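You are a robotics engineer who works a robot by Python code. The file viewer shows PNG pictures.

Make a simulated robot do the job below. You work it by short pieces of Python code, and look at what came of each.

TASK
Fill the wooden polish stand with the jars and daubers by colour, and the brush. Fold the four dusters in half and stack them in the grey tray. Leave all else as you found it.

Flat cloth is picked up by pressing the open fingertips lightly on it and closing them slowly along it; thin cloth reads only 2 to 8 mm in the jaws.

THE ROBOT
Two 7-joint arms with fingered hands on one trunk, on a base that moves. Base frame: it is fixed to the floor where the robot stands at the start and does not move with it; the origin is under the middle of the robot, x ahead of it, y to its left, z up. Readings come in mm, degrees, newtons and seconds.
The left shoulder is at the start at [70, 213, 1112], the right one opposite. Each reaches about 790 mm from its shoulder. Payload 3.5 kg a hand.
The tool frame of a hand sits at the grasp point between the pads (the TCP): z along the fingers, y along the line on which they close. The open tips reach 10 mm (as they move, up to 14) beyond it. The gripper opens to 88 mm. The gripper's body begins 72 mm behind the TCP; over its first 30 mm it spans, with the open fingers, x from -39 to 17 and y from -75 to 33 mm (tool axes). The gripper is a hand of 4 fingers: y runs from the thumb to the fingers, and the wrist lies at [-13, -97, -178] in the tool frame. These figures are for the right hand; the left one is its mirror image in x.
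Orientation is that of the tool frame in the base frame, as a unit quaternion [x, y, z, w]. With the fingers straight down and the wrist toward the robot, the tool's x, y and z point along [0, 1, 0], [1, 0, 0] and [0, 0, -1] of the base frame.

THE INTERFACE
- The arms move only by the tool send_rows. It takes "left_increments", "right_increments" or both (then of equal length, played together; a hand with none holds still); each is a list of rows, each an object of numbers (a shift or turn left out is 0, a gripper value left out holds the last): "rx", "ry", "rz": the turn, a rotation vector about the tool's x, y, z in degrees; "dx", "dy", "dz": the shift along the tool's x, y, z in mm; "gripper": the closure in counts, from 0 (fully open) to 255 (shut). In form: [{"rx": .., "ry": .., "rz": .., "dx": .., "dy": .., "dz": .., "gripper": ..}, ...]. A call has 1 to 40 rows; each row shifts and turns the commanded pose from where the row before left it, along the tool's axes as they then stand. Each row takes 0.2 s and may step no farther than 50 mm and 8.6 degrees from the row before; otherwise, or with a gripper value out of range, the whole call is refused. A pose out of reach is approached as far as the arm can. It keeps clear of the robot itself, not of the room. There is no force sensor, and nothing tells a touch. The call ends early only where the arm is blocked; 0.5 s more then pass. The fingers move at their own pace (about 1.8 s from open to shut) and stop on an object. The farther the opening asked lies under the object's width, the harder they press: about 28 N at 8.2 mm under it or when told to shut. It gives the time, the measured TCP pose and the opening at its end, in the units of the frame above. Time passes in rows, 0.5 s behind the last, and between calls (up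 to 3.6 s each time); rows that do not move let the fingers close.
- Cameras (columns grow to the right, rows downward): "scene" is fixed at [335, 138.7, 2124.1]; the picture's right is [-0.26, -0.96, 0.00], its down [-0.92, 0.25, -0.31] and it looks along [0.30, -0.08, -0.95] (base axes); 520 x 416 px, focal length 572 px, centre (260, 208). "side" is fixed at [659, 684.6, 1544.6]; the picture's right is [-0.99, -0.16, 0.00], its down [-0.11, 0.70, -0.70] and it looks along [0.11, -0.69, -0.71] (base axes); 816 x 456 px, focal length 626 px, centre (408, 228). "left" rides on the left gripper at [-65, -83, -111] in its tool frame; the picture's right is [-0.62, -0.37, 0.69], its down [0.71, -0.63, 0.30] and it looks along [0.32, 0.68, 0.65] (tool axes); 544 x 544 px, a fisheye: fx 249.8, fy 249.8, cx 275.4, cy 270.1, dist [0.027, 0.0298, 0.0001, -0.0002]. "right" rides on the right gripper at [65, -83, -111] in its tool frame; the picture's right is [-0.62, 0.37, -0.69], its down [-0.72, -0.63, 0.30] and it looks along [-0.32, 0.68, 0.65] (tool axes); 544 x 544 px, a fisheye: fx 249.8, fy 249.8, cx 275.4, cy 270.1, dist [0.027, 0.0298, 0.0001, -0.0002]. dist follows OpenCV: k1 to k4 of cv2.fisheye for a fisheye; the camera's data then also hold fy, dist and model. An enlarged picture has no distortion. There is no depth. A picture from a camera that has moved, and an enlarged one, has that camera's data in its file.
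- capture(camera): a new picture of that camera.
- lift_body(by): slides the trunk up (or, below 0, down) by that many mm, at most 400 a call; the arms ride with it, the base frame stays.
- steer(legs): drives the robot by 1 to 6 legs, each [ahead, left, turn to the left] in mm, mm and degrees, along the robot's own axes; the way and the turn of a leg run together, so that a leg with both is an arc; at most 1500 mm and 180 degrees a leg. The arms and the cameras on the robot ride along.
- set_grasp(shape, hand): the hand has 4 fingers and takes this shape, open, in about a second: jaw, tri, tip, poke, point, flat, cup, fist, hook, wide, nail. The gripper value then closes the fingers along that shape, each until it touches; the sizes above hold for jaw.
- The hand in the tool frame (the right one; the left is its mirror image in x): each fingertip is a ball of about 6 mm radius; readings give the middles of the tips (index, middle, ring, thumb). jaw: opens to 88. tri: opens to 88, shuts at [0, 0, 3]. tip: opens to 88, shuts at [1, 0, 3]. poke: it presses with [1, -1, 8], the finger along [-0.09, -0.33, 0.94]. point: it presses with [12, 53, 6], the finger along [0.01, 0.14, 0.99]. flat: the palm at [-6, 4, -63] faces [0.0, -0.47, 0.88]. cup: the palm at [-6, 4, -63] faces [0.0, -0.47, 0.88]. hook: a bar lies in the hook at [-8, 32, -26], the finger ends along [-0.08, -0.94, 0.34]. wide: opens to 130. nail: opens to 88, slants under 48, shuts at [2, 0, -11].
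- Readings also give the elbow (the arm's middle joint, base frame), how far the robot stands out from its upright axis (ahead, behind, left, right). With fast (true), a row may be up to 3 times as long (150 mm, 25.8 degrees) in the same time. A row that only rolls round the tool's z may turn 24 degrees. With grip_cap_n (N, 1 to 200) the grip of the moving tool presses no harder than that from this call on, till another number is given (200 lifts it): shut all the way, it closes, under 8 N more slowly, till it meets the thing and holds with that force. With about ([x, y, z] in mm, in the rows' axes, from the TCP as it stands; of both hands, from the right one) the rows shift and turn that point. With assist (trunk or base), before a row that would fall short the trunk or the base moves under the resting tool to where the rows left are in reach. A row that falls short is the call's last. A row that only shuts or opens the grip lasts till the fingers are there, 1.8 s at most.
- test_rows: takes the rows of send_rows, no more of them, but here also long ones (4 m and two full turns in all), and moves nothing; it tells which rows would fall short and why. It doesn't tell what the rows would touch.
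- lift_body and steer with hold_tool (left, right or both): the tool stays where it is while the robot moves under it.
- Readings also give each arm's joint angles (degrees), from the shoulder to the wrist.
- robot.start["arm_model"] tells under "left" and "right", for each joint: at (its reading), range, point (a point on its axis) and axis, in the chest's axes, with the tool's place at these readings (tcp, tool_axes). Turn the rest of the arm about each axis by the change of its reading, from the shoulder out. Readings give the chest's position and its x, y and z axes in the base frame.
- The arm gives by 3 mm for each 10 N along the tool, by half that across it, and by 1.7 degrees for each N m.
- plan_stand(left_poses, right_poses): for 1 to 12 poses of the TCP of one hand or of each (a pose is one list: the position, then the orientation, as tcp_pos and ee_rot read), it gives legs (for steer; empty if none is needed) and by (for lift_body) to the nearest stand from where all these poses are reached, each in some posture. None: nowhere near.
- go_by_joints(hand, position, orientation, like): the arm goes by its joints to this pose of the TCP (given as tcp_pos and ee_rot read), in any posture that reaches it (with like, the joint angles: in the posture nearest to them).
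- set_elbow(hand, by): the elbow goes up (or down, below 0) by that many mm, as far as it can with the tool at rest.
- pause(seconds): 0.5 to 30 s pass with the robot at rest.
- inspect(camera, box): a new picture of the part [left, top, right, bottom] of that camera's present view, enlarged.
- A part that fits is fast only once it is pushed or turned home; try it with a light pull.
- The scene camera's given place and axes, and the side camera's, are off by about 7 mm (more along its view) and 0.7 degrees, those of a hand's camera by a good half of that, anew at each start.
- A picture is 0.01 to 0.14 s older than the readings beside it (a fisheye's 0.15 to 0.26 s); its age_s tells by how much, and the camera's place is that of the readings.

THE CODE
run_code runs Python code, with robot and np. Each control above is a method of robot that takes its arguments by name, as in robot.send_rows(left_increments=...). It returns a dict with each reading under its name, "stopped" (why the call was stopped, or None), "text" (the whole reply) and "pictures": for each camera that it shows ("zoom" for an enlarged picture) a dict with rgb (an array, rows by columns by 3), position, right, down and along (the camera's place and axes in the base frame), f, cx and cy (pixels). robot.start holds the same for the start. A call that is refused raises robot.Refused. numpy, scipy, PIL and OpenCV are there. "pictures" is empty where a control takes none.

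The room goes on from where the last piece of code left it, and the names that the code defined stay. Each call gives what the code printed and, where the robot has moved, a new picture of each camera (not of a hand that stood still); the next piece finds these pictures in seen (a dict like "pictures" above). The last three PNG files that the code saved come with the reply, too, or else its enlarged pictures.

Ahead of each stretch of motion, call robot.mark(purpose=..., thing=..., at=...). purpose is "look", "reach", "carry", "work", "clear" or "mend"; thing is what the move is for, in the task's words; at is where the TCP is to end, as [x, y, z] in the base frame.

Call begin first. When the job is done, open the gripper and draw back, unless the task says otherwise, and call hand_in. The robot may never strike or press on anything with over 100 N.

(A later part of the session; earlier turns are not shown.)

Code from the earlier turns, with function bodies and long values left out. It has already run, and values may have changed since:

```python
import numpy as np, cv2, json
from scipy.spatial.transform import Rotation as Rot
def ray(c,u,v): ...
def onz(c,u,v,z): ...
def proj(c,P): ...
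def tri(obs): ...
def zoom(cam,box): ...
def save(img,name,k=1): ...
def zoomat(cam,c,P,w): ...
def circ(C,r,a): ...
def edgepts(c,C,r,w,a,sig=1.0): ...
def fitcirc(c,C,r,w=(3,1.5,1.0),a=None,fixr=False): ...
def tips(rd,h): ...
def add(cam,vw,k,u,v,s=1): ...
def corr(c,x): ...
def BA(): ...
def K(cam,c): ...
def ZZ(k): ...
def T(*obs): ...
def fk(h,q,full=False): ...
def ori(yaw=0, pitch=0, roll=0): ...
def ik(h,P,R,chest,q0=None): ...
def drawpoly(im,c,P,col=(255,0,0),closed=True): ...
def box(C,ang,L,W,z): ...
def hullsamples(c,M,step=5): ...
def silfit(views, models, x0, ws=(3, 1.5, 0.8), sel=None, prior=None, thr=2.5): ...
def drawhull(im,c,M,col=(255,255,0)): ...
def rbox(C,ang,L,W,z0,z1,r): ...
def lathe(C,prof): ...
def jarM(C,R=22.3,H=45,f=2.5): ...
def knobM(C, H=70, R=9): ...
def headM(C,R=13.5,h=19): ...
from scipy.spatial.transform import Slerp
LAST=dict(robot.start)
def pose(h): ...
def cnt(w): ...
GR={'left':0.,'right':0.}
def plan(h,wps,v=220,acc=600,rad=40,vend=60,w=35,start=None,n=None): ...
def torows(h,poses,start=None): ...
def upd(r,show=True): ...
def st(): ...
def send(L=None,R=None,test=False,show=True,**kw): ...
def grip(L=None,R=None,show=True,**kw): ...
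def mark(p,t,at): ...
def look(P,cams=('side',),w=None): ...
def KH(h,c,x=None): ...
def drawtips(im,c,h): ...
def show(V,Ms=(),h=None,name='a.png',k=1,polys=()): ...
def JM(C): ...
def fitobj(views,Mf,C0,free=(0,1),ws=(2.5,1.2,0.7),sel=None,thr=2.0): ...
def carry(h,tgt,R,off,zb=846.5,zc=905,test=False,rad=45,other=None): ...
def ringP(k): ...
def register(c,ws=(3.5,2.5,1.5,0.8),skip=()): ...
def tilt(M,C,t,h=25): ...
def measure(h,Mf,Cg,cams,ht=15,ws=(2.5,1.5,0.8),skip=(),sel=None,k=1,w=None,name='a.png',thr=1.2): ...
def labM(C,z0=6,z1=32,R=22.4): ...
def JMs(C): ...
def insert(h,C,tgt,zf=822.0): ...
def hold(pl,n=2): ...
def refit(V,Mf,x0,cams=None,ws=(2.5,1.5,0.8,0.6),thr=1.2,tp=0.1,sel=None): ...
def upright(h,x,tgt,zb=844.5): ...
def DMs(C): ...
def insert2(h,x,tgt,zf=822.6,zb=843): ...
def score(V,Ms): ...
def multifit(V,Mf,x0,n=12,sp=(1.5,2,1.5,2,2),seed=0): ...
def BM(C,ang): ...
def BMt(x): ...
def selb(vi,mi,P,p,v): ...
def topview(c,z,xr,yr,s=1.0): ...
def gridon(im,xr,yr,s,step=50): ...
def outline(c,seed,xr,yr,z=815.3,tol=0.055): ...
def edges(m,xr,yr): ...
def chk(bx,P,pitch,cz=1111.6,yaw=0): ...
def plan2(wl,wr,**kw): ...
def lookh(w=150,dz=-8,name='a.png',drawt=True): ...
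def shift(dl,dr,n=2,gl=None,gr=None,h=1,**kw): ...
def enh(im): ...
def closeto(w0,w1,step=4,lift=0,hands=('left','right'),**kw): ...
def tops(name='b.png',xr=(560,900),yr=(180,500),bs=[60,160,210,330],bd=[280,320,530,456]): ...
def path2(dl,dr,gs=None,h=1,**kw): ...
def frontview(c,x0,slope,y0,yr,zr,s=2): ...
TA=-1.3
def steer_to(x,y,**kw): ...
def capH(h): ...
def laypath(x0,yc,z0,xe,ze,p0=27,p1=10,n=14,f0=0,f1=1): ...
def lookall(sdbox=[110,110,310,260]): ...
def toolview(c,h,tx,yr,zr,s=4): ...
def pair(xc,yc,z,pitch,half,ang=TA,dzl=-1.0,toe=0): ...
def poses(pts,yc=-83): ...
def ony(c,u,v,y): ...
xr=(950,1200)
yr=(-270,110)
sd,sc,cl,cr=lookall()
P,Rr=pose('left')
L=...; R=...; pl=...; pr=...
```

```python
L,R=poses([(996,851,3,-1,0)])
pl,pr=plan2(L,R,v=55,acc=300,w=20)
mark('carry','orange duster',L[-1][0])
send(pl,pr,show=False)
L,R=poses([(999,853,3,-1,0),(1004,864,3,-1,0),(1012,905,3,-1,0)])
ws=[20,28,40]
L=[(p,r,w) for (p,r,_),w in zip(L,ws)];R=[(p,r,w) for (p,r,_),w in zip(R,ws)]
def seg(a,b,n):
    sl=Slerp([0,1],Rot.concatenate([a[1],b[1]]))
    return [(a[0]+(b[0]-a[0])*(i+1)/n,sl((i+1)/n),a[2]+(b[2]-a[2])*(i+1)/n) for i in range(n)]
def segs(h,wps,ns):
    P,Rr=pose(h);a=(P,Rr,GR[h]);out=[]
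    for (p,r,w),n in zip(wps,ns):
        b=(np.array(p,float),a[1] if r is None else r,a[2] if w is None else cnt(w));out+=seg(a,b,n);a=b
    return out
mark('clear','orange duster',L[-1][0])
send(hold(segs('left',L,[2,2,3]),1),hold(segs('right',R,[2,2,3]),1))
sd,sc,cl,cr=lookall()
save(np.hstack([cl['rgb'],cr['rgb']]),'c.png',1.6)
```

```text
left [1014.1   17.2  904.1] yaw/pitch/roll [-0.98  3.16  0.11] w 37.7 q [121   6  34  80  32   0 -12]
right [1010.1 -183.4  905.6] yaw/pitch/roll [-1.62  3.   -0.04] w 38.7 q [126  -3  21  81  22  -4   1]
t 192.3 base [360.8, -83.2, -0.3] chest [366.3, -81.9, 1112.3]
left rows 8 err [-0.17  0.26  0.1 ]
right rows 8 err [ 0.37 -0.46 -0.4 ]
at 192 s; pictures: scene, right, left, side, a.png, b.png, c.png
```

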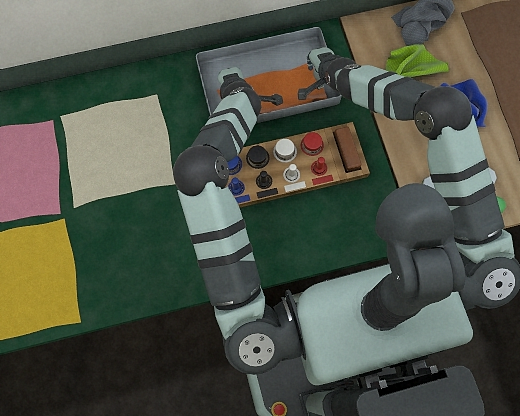

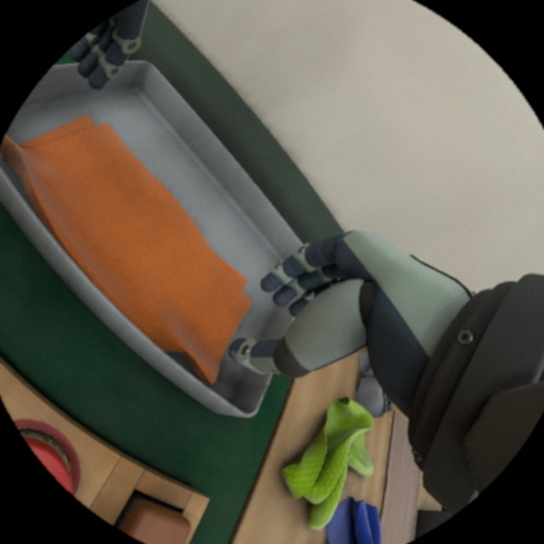

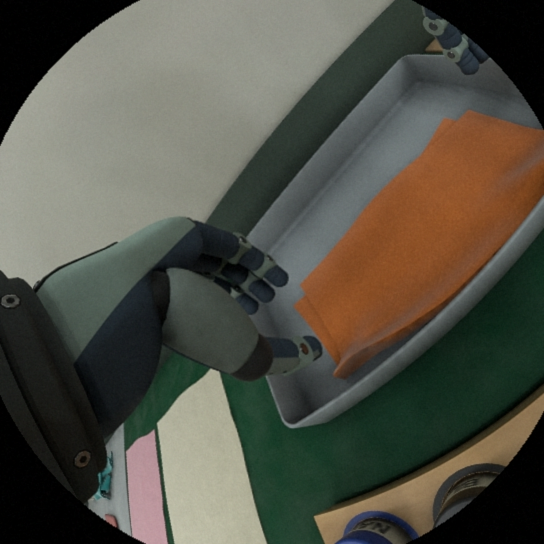

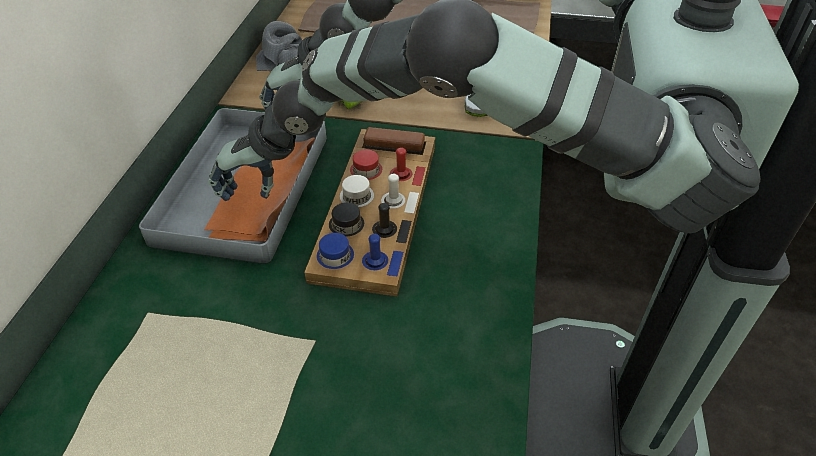

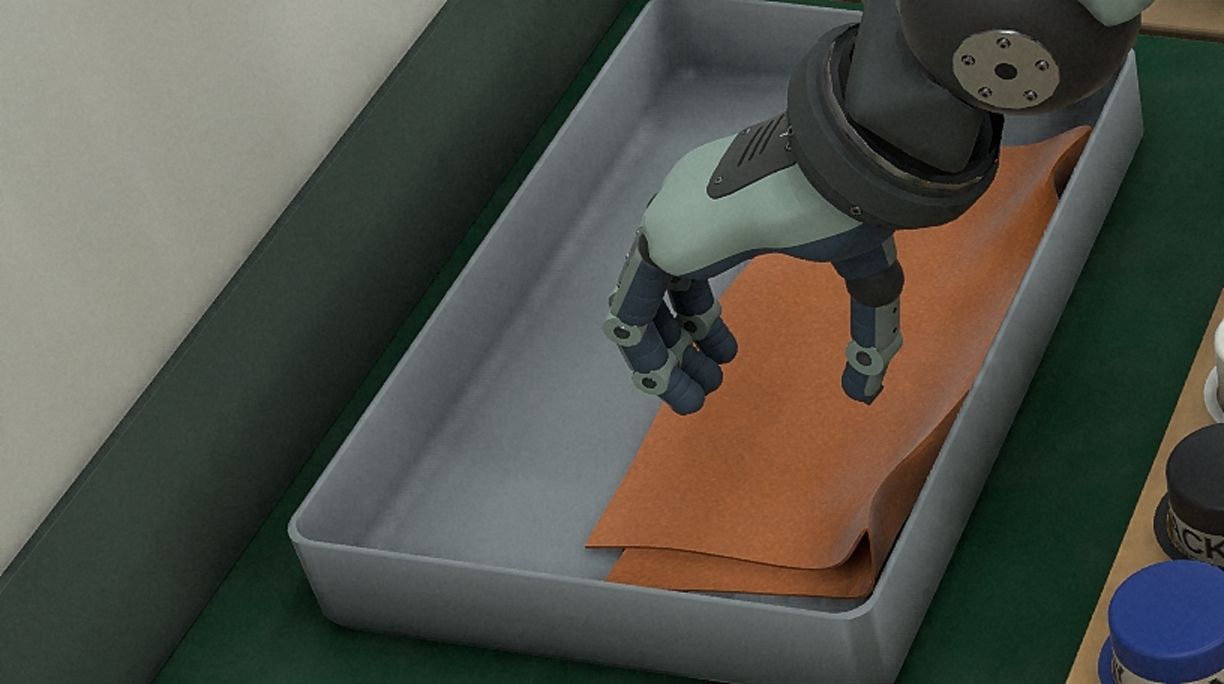

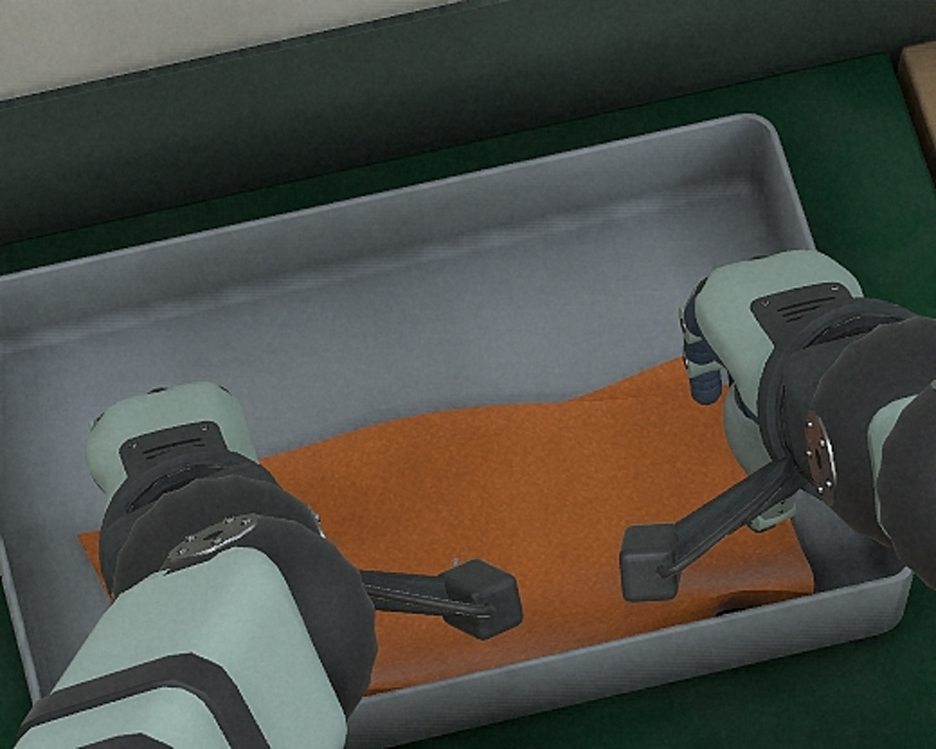

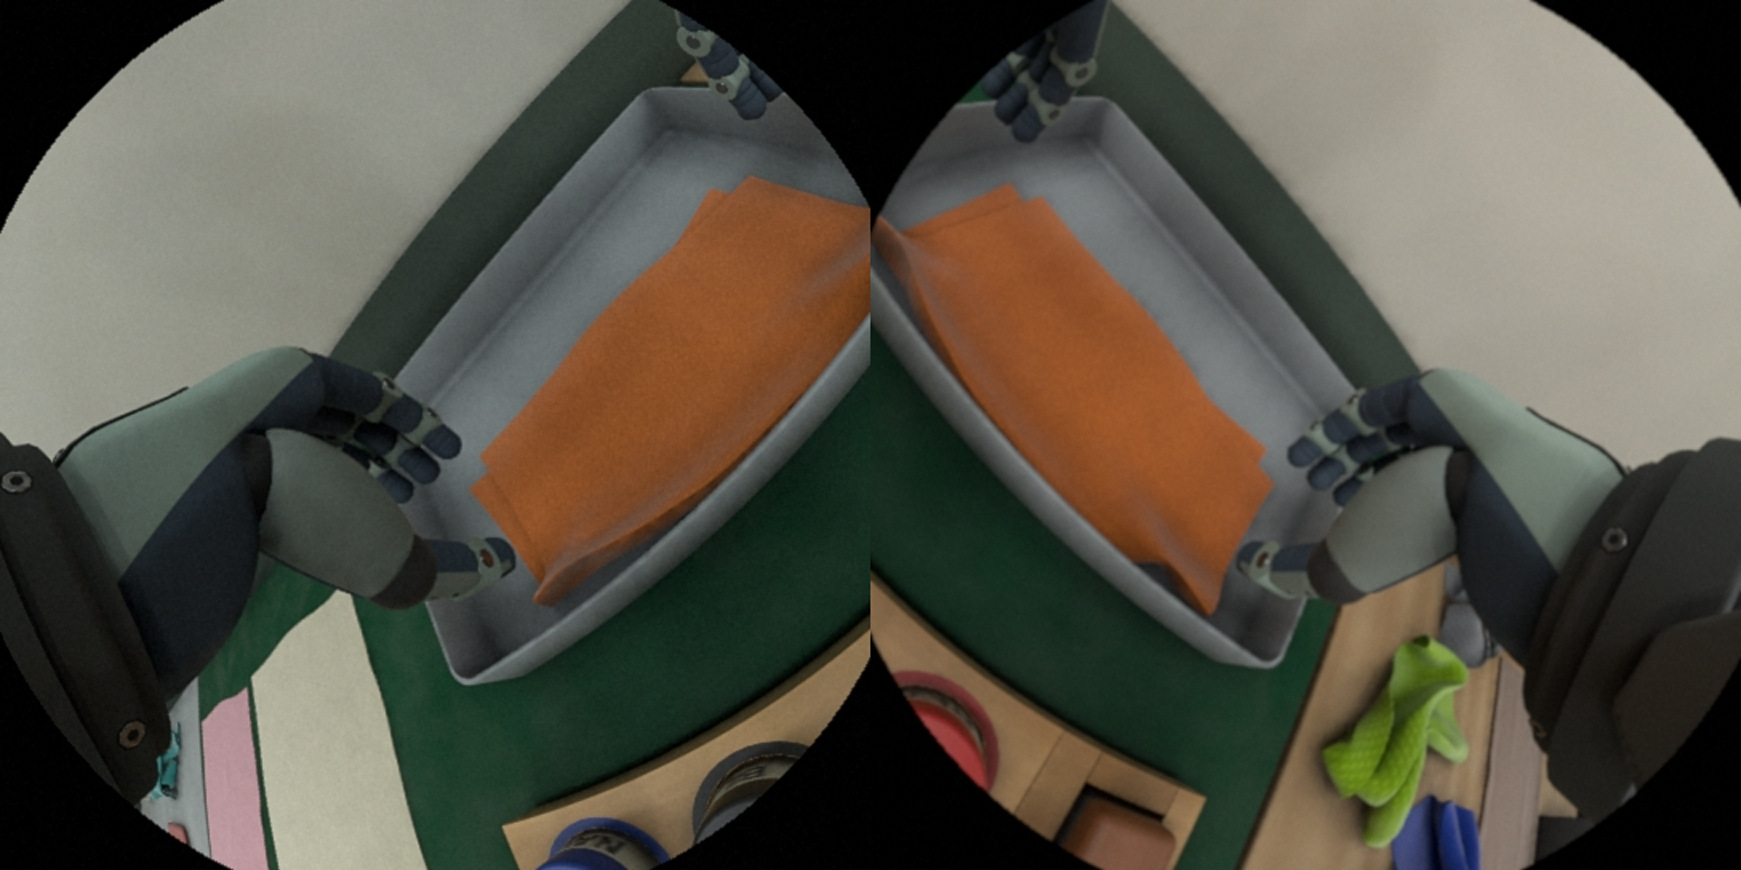

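```python
xr=(950,1200);yr=(-270,110)
zl=KH('left',zoom('left',[260,80,544,400]));zr=KH('right',zoom('right',[0,90,290,400]))
save(np.vstack([gridon(topview(c,821.5,xr,yr,2.5),xr,yr,2.5,25) for c in [zl,zr]]),'b.png',1)
```

```text
at 192 s; pictures: b.png
```

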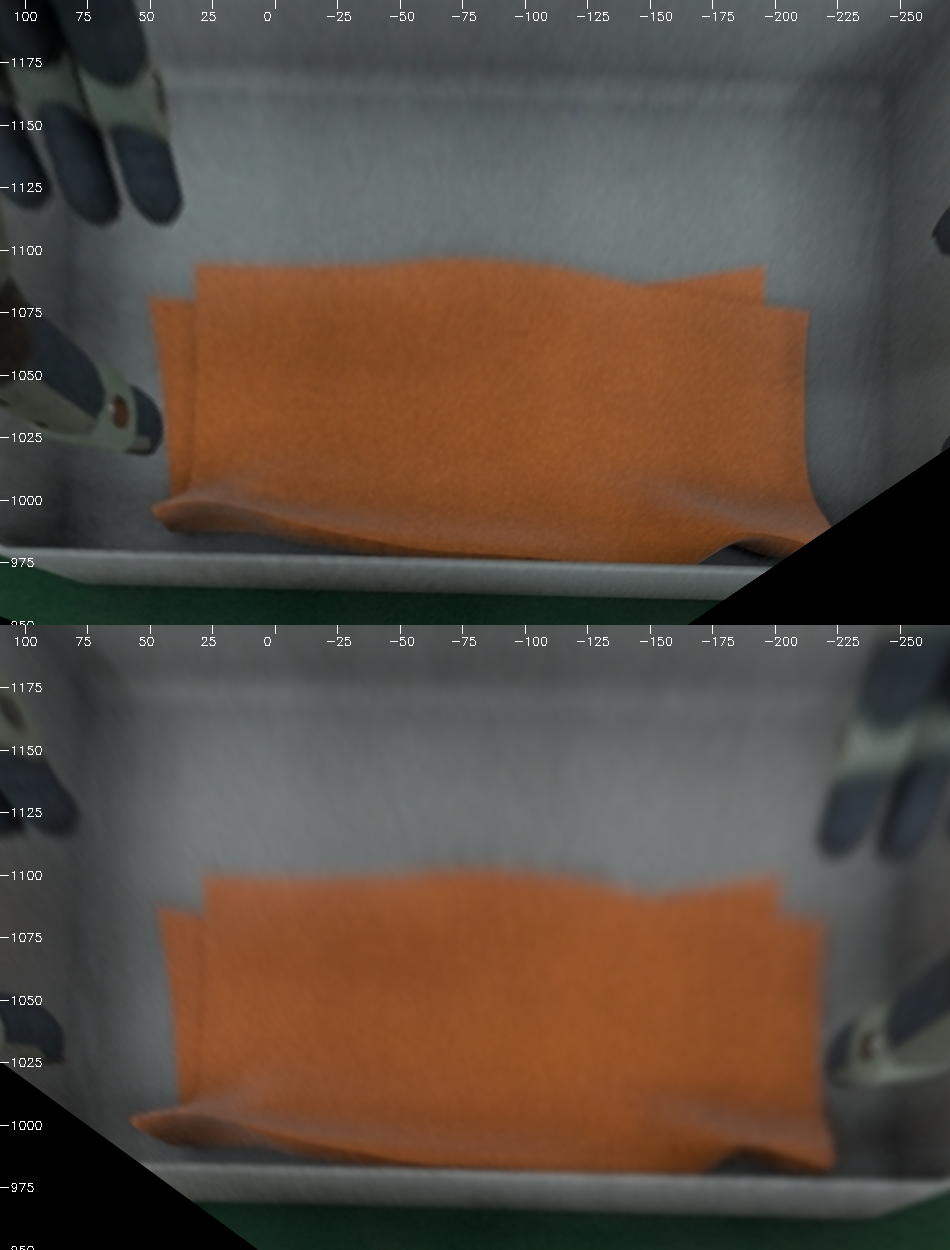

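```python
print(LAST['left_fingertips'],LAST['right_fingertips'])
Rt=ori(TA,1.5)
def tcp_for_thumb(h,xy,z,R):
    t=R.apply(np.array(LAST[h+'_fingertips'][3]));return np.array([xy[0]-t[0],xy[1]-t[1],z])
PL=tcp_for_thumb('left',(1058,12),833.5,Rt);PR=tcp_for_thumb('right',(1048,-192),835,Rt)
print(PL,PR)
pl,pr=plan2([(PL+[-5,0,25],Rt,None),(PL,Rt,None)],[(PR+[-5,0,25],Rt,None),(PR,Rt,None)],v=110,acc=300,rad=25)
mark('reach','orange duster',PR)
send(hold(pl,1),hold(pr,1))
print(LAST['left_fingertips'],LAST['right_fingertips']);print(tips(LAST,'left'),tips(LAST,'right'))
V=lookh()
sd=K('side',zoom('side',[170,130,310,250]));save(sd,'b.png',1.5)
```

```text
[[-4.3, 26.4, 3.0], [8.9, 25.9, 2.8], [22.9, 25.4, 0.8], [1.1, -25.9, 2.4]] [[5.1, 25.6, 2.7], [-8.9, 26.5, 3.9], [-23.5, 27.2, -0.2], [0.2, -25.8, 2.3]]
[1083.8    10.31  833.5 ] [1073.72 -192.78  835.  ]
left [1083.8    9.4  833.2] yaw/pitch/roll [-1.46  1.38 -0.23] w 37.7 q [100  -4  28  42  26 -14 -18]
right [1073.8 -191.9  834.7] yaw/pitch/roll [-1.13  1.62 -0.15] w 39.0 q [105  -6  16  51  18 -13  -5]
t 194.7 base [360.8, -83.2, -0.3] chest [366.7, -82.0, 1112.3]
left rows 9 err [ 0.   -0.91 -0.3 ]
right rows 9 err [ 0.08  0.88 -0.3 ]
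[[-4.3, 26.4, 3.0], [8.9, 25.9, 2.8], [22.9, 25.4, 0.8], [1.1, -25.9, 2.4]] [[5.1, 25.6, 2.7], [-8.9, 25.7, 2.8], [-23.5, 27.2, -0.2], [0.2, -25.8, 2.3]]
[[1110.15    4.42  830.85]
 [1109.98   17.63  830.99]
 [1109.79   31.64  832.92]
 [1058.     11.15  830.17]] [[1099.56 -187.32  832.71]
 [1099.39 -201.31  832.65]
 [1100.51 -215.93  835.73]
 [1048.08 -191.2   831.67]]
at 195 s; pictures: scene, right, left, side, a.png, b.png
```

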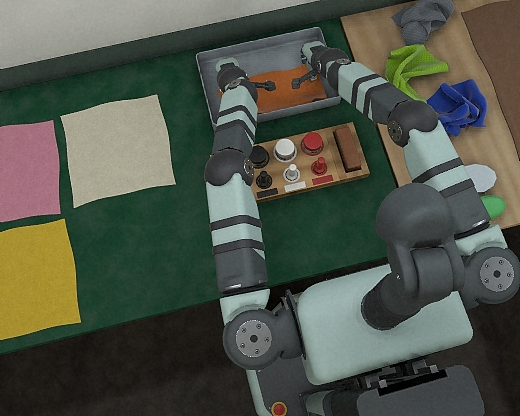

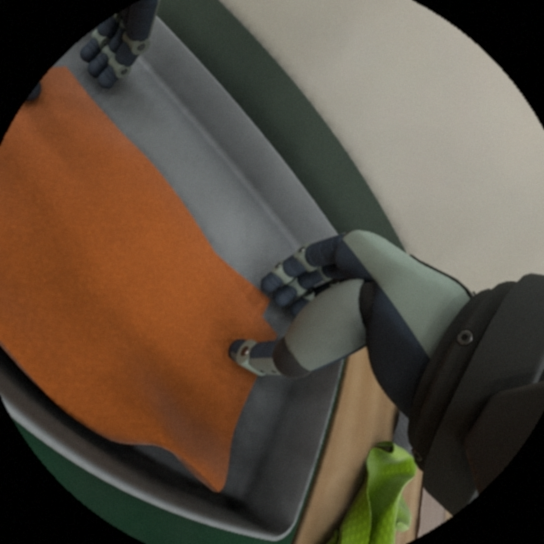

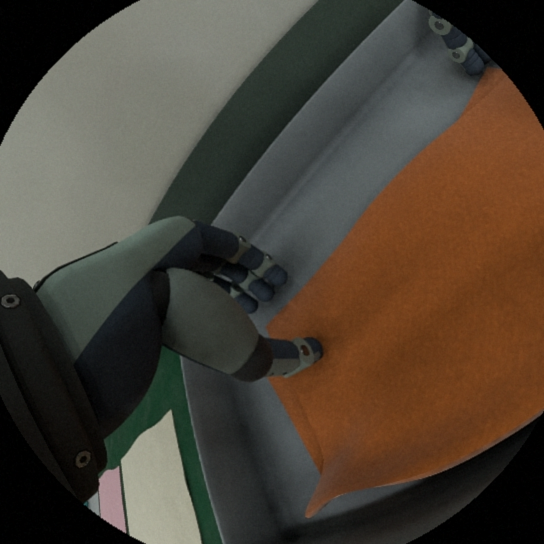

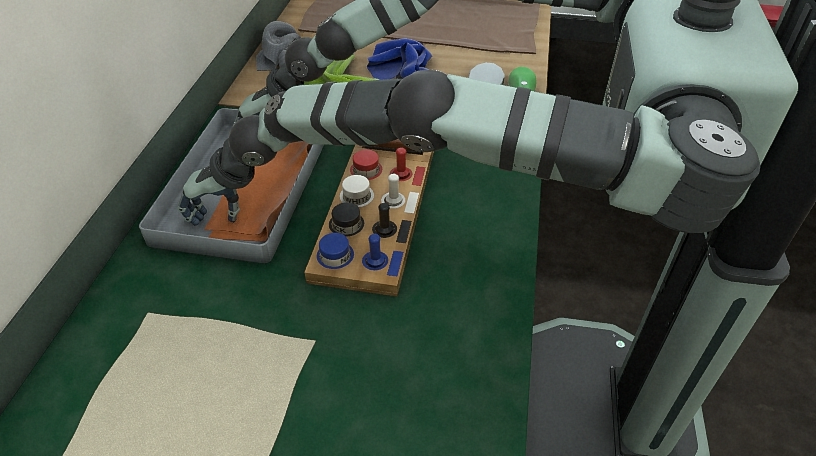

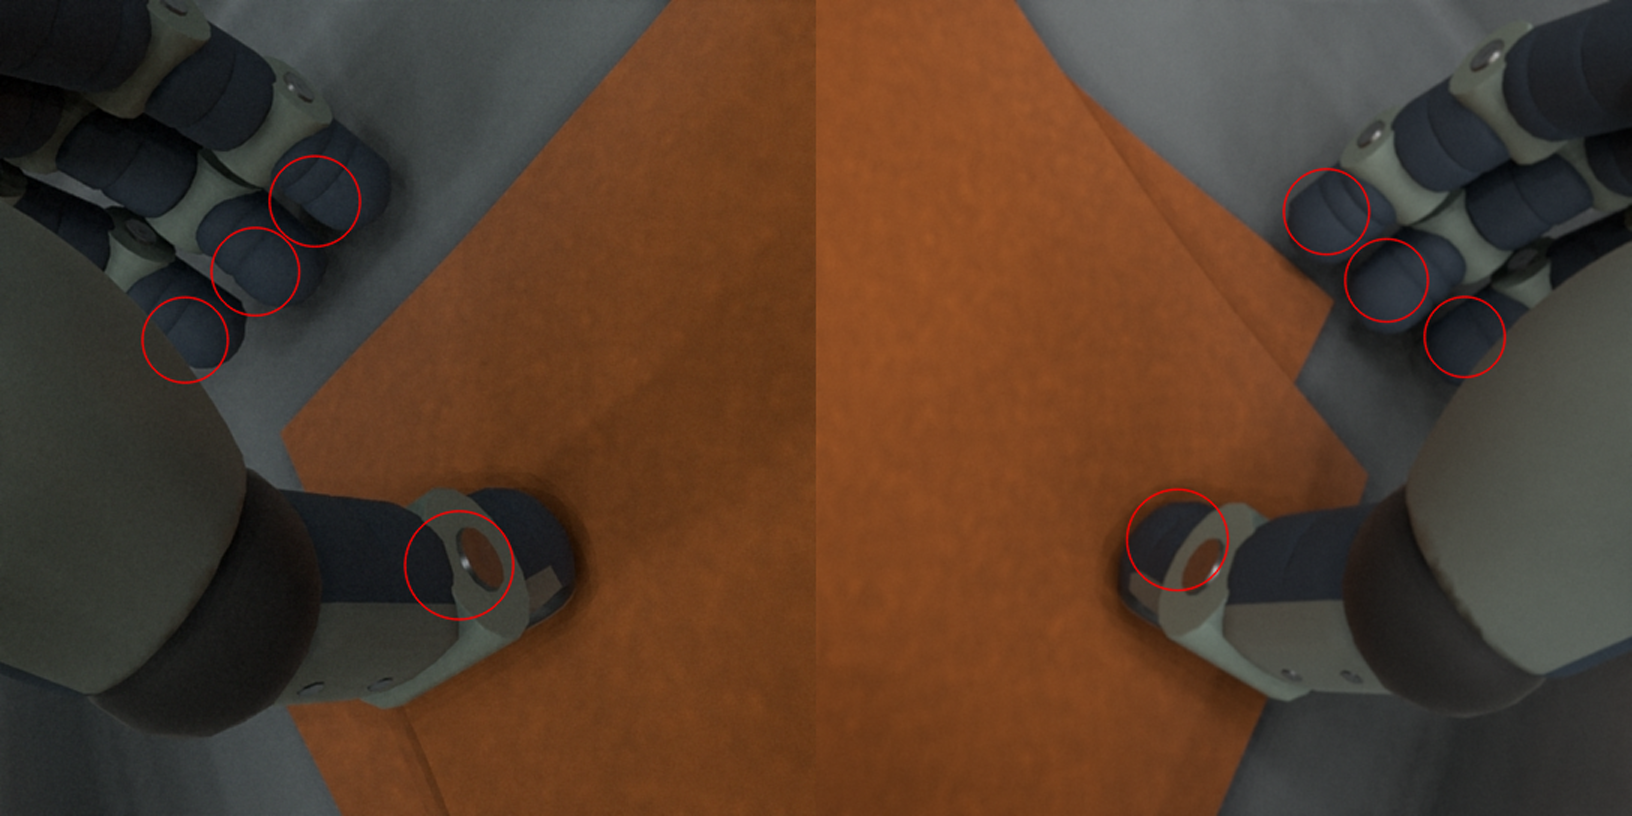

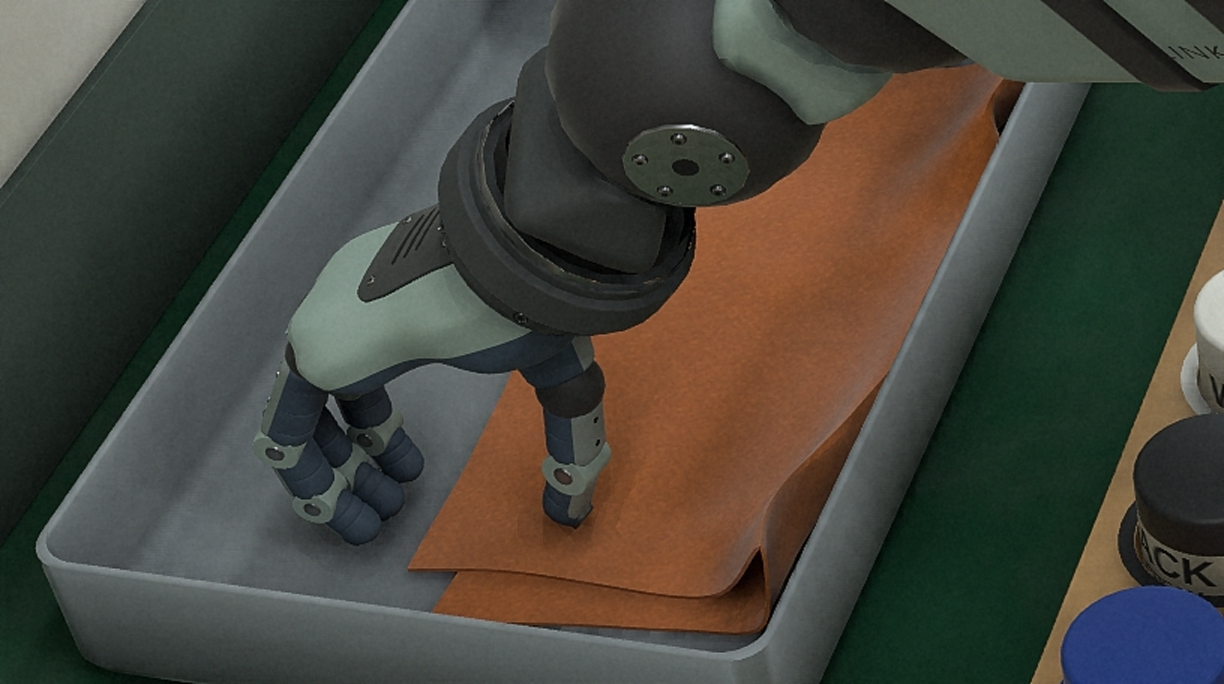

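```python
mark('work','orange duster',pose('right')[0]+[10,9,-1.5])
path2([[0,0,-1.5],[0,4,-1.5],[0,9,-1.5]],[[0,0,-1.5],[5,4,-1.5],[10,9,-1.5]],h=1)
def trayviews(z=821.5,name='b.png'):
    xr=(950,1200);yr=(-270,110)
    cl,cr=capH('left'),capH('right');sd=K('side',zoom('side',[130,100,340,270]));sc=K('scene',zoom('scene',[190,15,345,130]))
    T=[gridon(topview(c,z,xr,yr,2),xr,yr,2,25) for c in [cl,cr,sd,sc]]
    save(np.vstack([np.hstack(T[:2]),np.hstack(T[2:])]),name,1);return sd,sc,cl,cr
sd,sc,cl,cr=trayviews();save(sd,'a.png',1.5)
```

```text
left [1083.4   18.9  832.7] yaw/pitch/roll [-1.46  1.38 -0.23] w 38.0 q [100  -2  28  44  25 -13 -19]
right [1084.2 -183.3  834.5] yaw/pitch/roll [-1.13  1.38 -0.07] w 39.0 q [101  -8  15  42  18 -18  -5]
t 196.0 base [360.8, -83.2, -0.3] chest [366.2, -82.1, 1112.3]
left rows 4 err [-0.4  0.5  1. ]
right rows 4 err [ 0.4 -0.4  1.3]
at 196 s; pictures: scene, right, left, side, b.png, a.png
```

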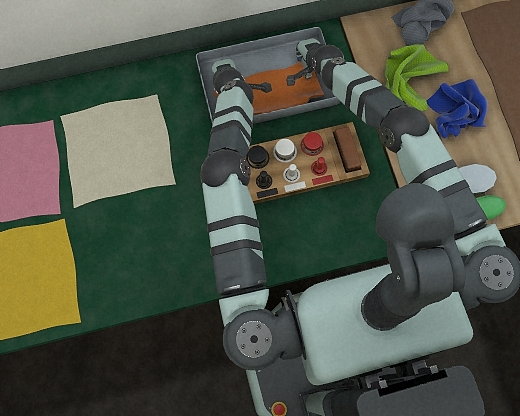

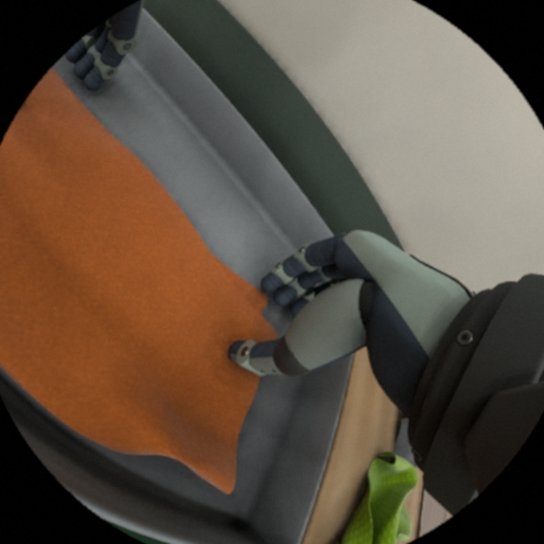

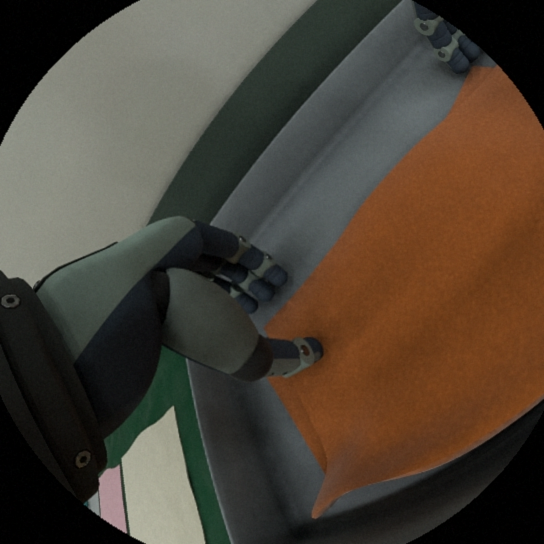

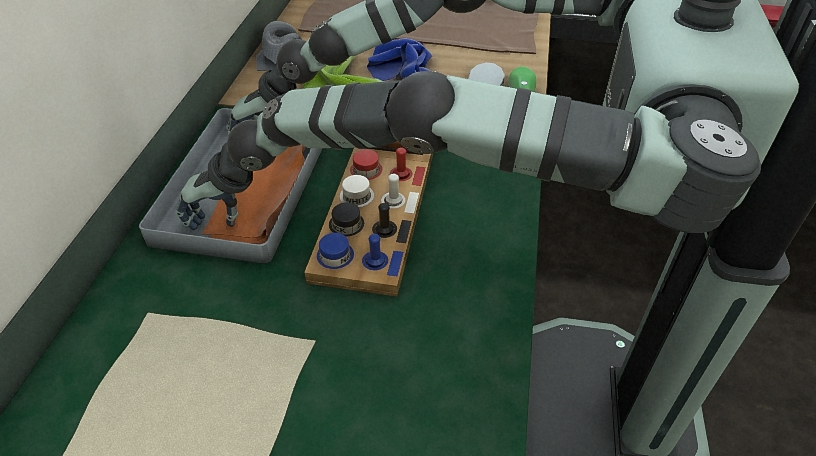

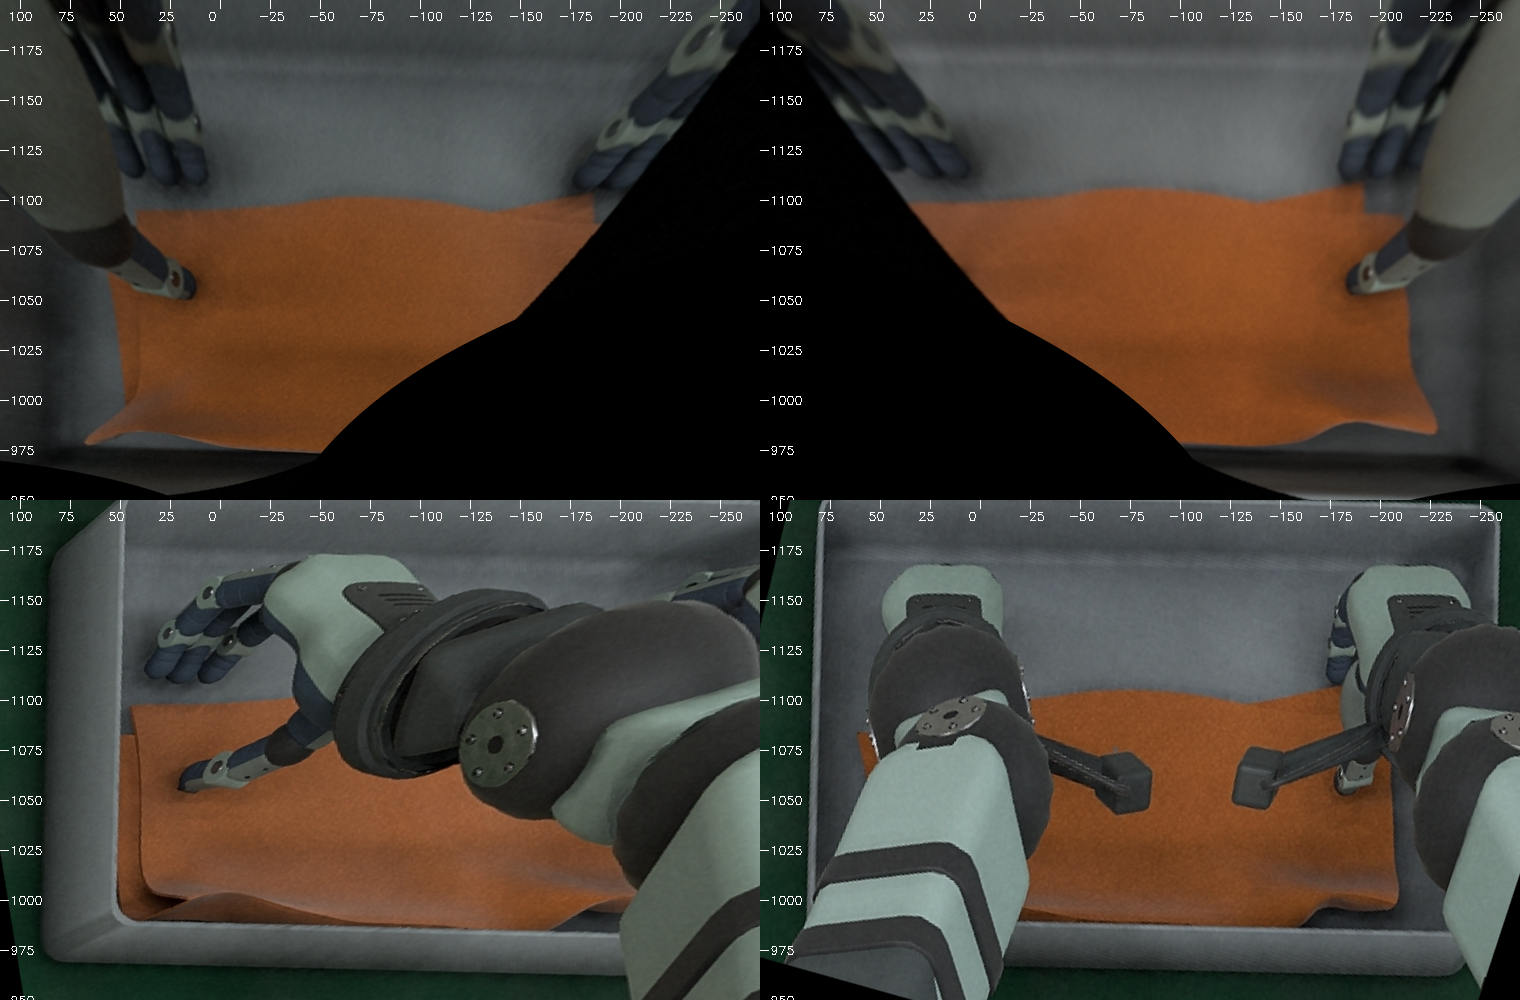

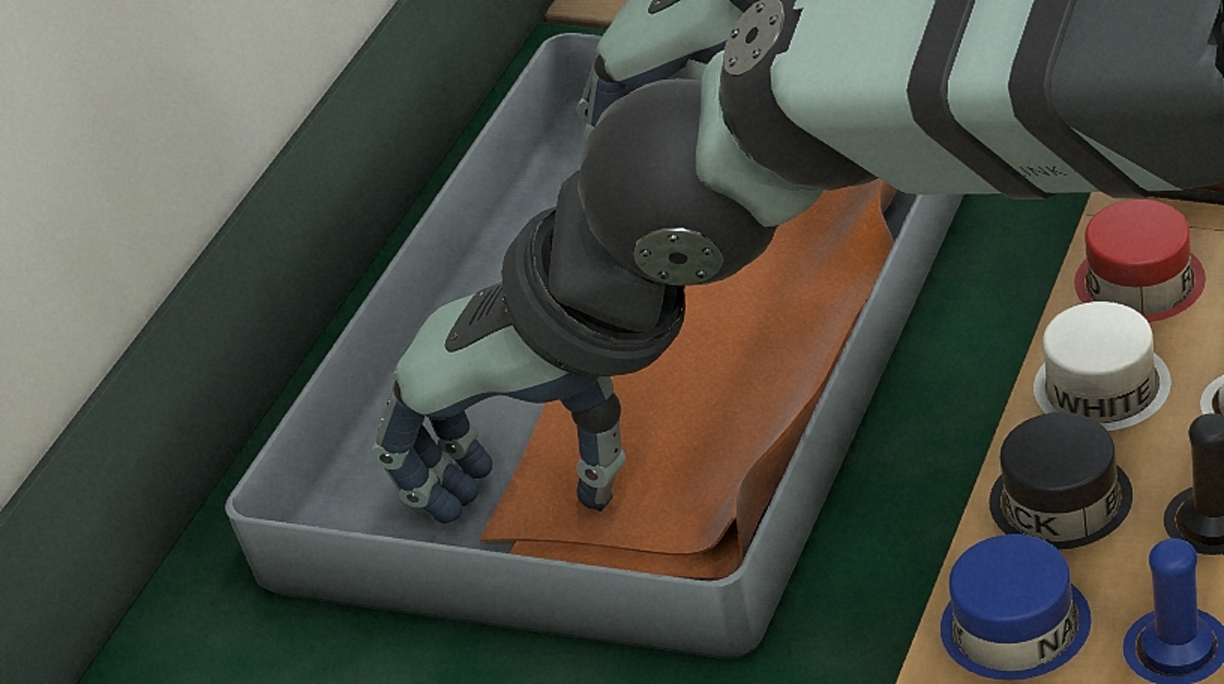

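```python
dl=[[4,-1,-1.2],[11,-3,-1.2],[18,-5,-1.2],[23,-6,-1.2]];dr=[[3,-1,-1.4],[8,-3,-1.4],[12,-5,-1.4],[15,-6,-1.4]]
path2(dl,dr,h=1,test=True)
Rn=ori(TA,-4)
send([(np.array([1092,15,831.]),Rn,None)],[(np.array([1092,-180,831.]),Rn,None)],test=True)
```

```text
every row is in reach
left fingertips at the last pose, as now bent (base frame): [[1132.0, 7.0, 829.0], [1132.0, 21.0, 828.0], [1133.0, 35.0, 830.0], [1080.0, 13.0, 827.0]]
right fingertips at the last pose, as now bent (base frame): [[1125.0, -184.0, 830.0], [1125.0, -198.0, 830.0], [1125.0, -212.0, 833.0], [1072.0, -189.0, 828.0]]
every row is in reach
left fingertips at the last pose, as now bent (base frame): [[1118.0, 9.0, 826.0], [1118.0, 23.0, 826.0], [1118.0, 37.0, 828.0], [1066.0, 16.0, 829.0]]
right fingertips at the last pose, as now bent (base frame): [[1118.0, -175.0, 825.0], [1117.0, -189.0, 825.0], [1118.0, -203.0, 828.0], [1065.0, -180.0, 829.0]]
at 196 s; pictures: scene, side
```

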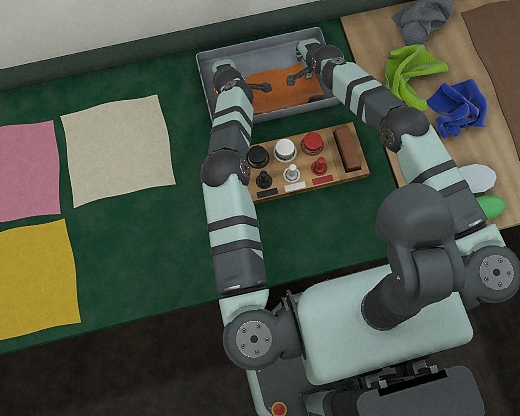

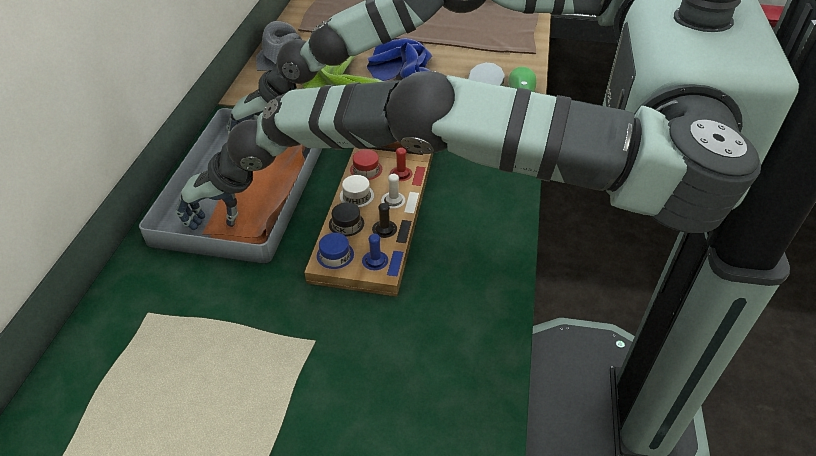

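```python
dl=[[4,-1,0],[11,-3,0],[18,-5,0],[22,-6,0]];dr=[[3,-1,0],[8,-3,0],[12,-5,0],[14,-6,0]]
mark('work','orange duster',pose('right')[0]+dr[-1])
path2(dl,dr,h=1)
sd,sc,cl,cr=trayviews();save(sd,'a.png',1.5)
```

```text
left [1106.6   12.1  832.2] yaw/pitch/roll [-1.45  1.46 -0.31] w 40.0 q [ 88 -10  18  16  22 -29 -17]
right [1098.6 -188.1  834.4] yaw/pitch/roll [-1.13  1.38 -0.07] w 39.5 q [ 96  -9  13  31  18 -24  -6]
t 197.6 base [360.8, -83.2, -0.3] chest [366.3, -82.0, 1112.3]
left rows 5 err [ 1.2 -0.8 -0.5]
right rows 5 err [ 0.4  1.2 -0.1]
at 198 s; pictures: scene, right, left, side, b.png, a.png
```

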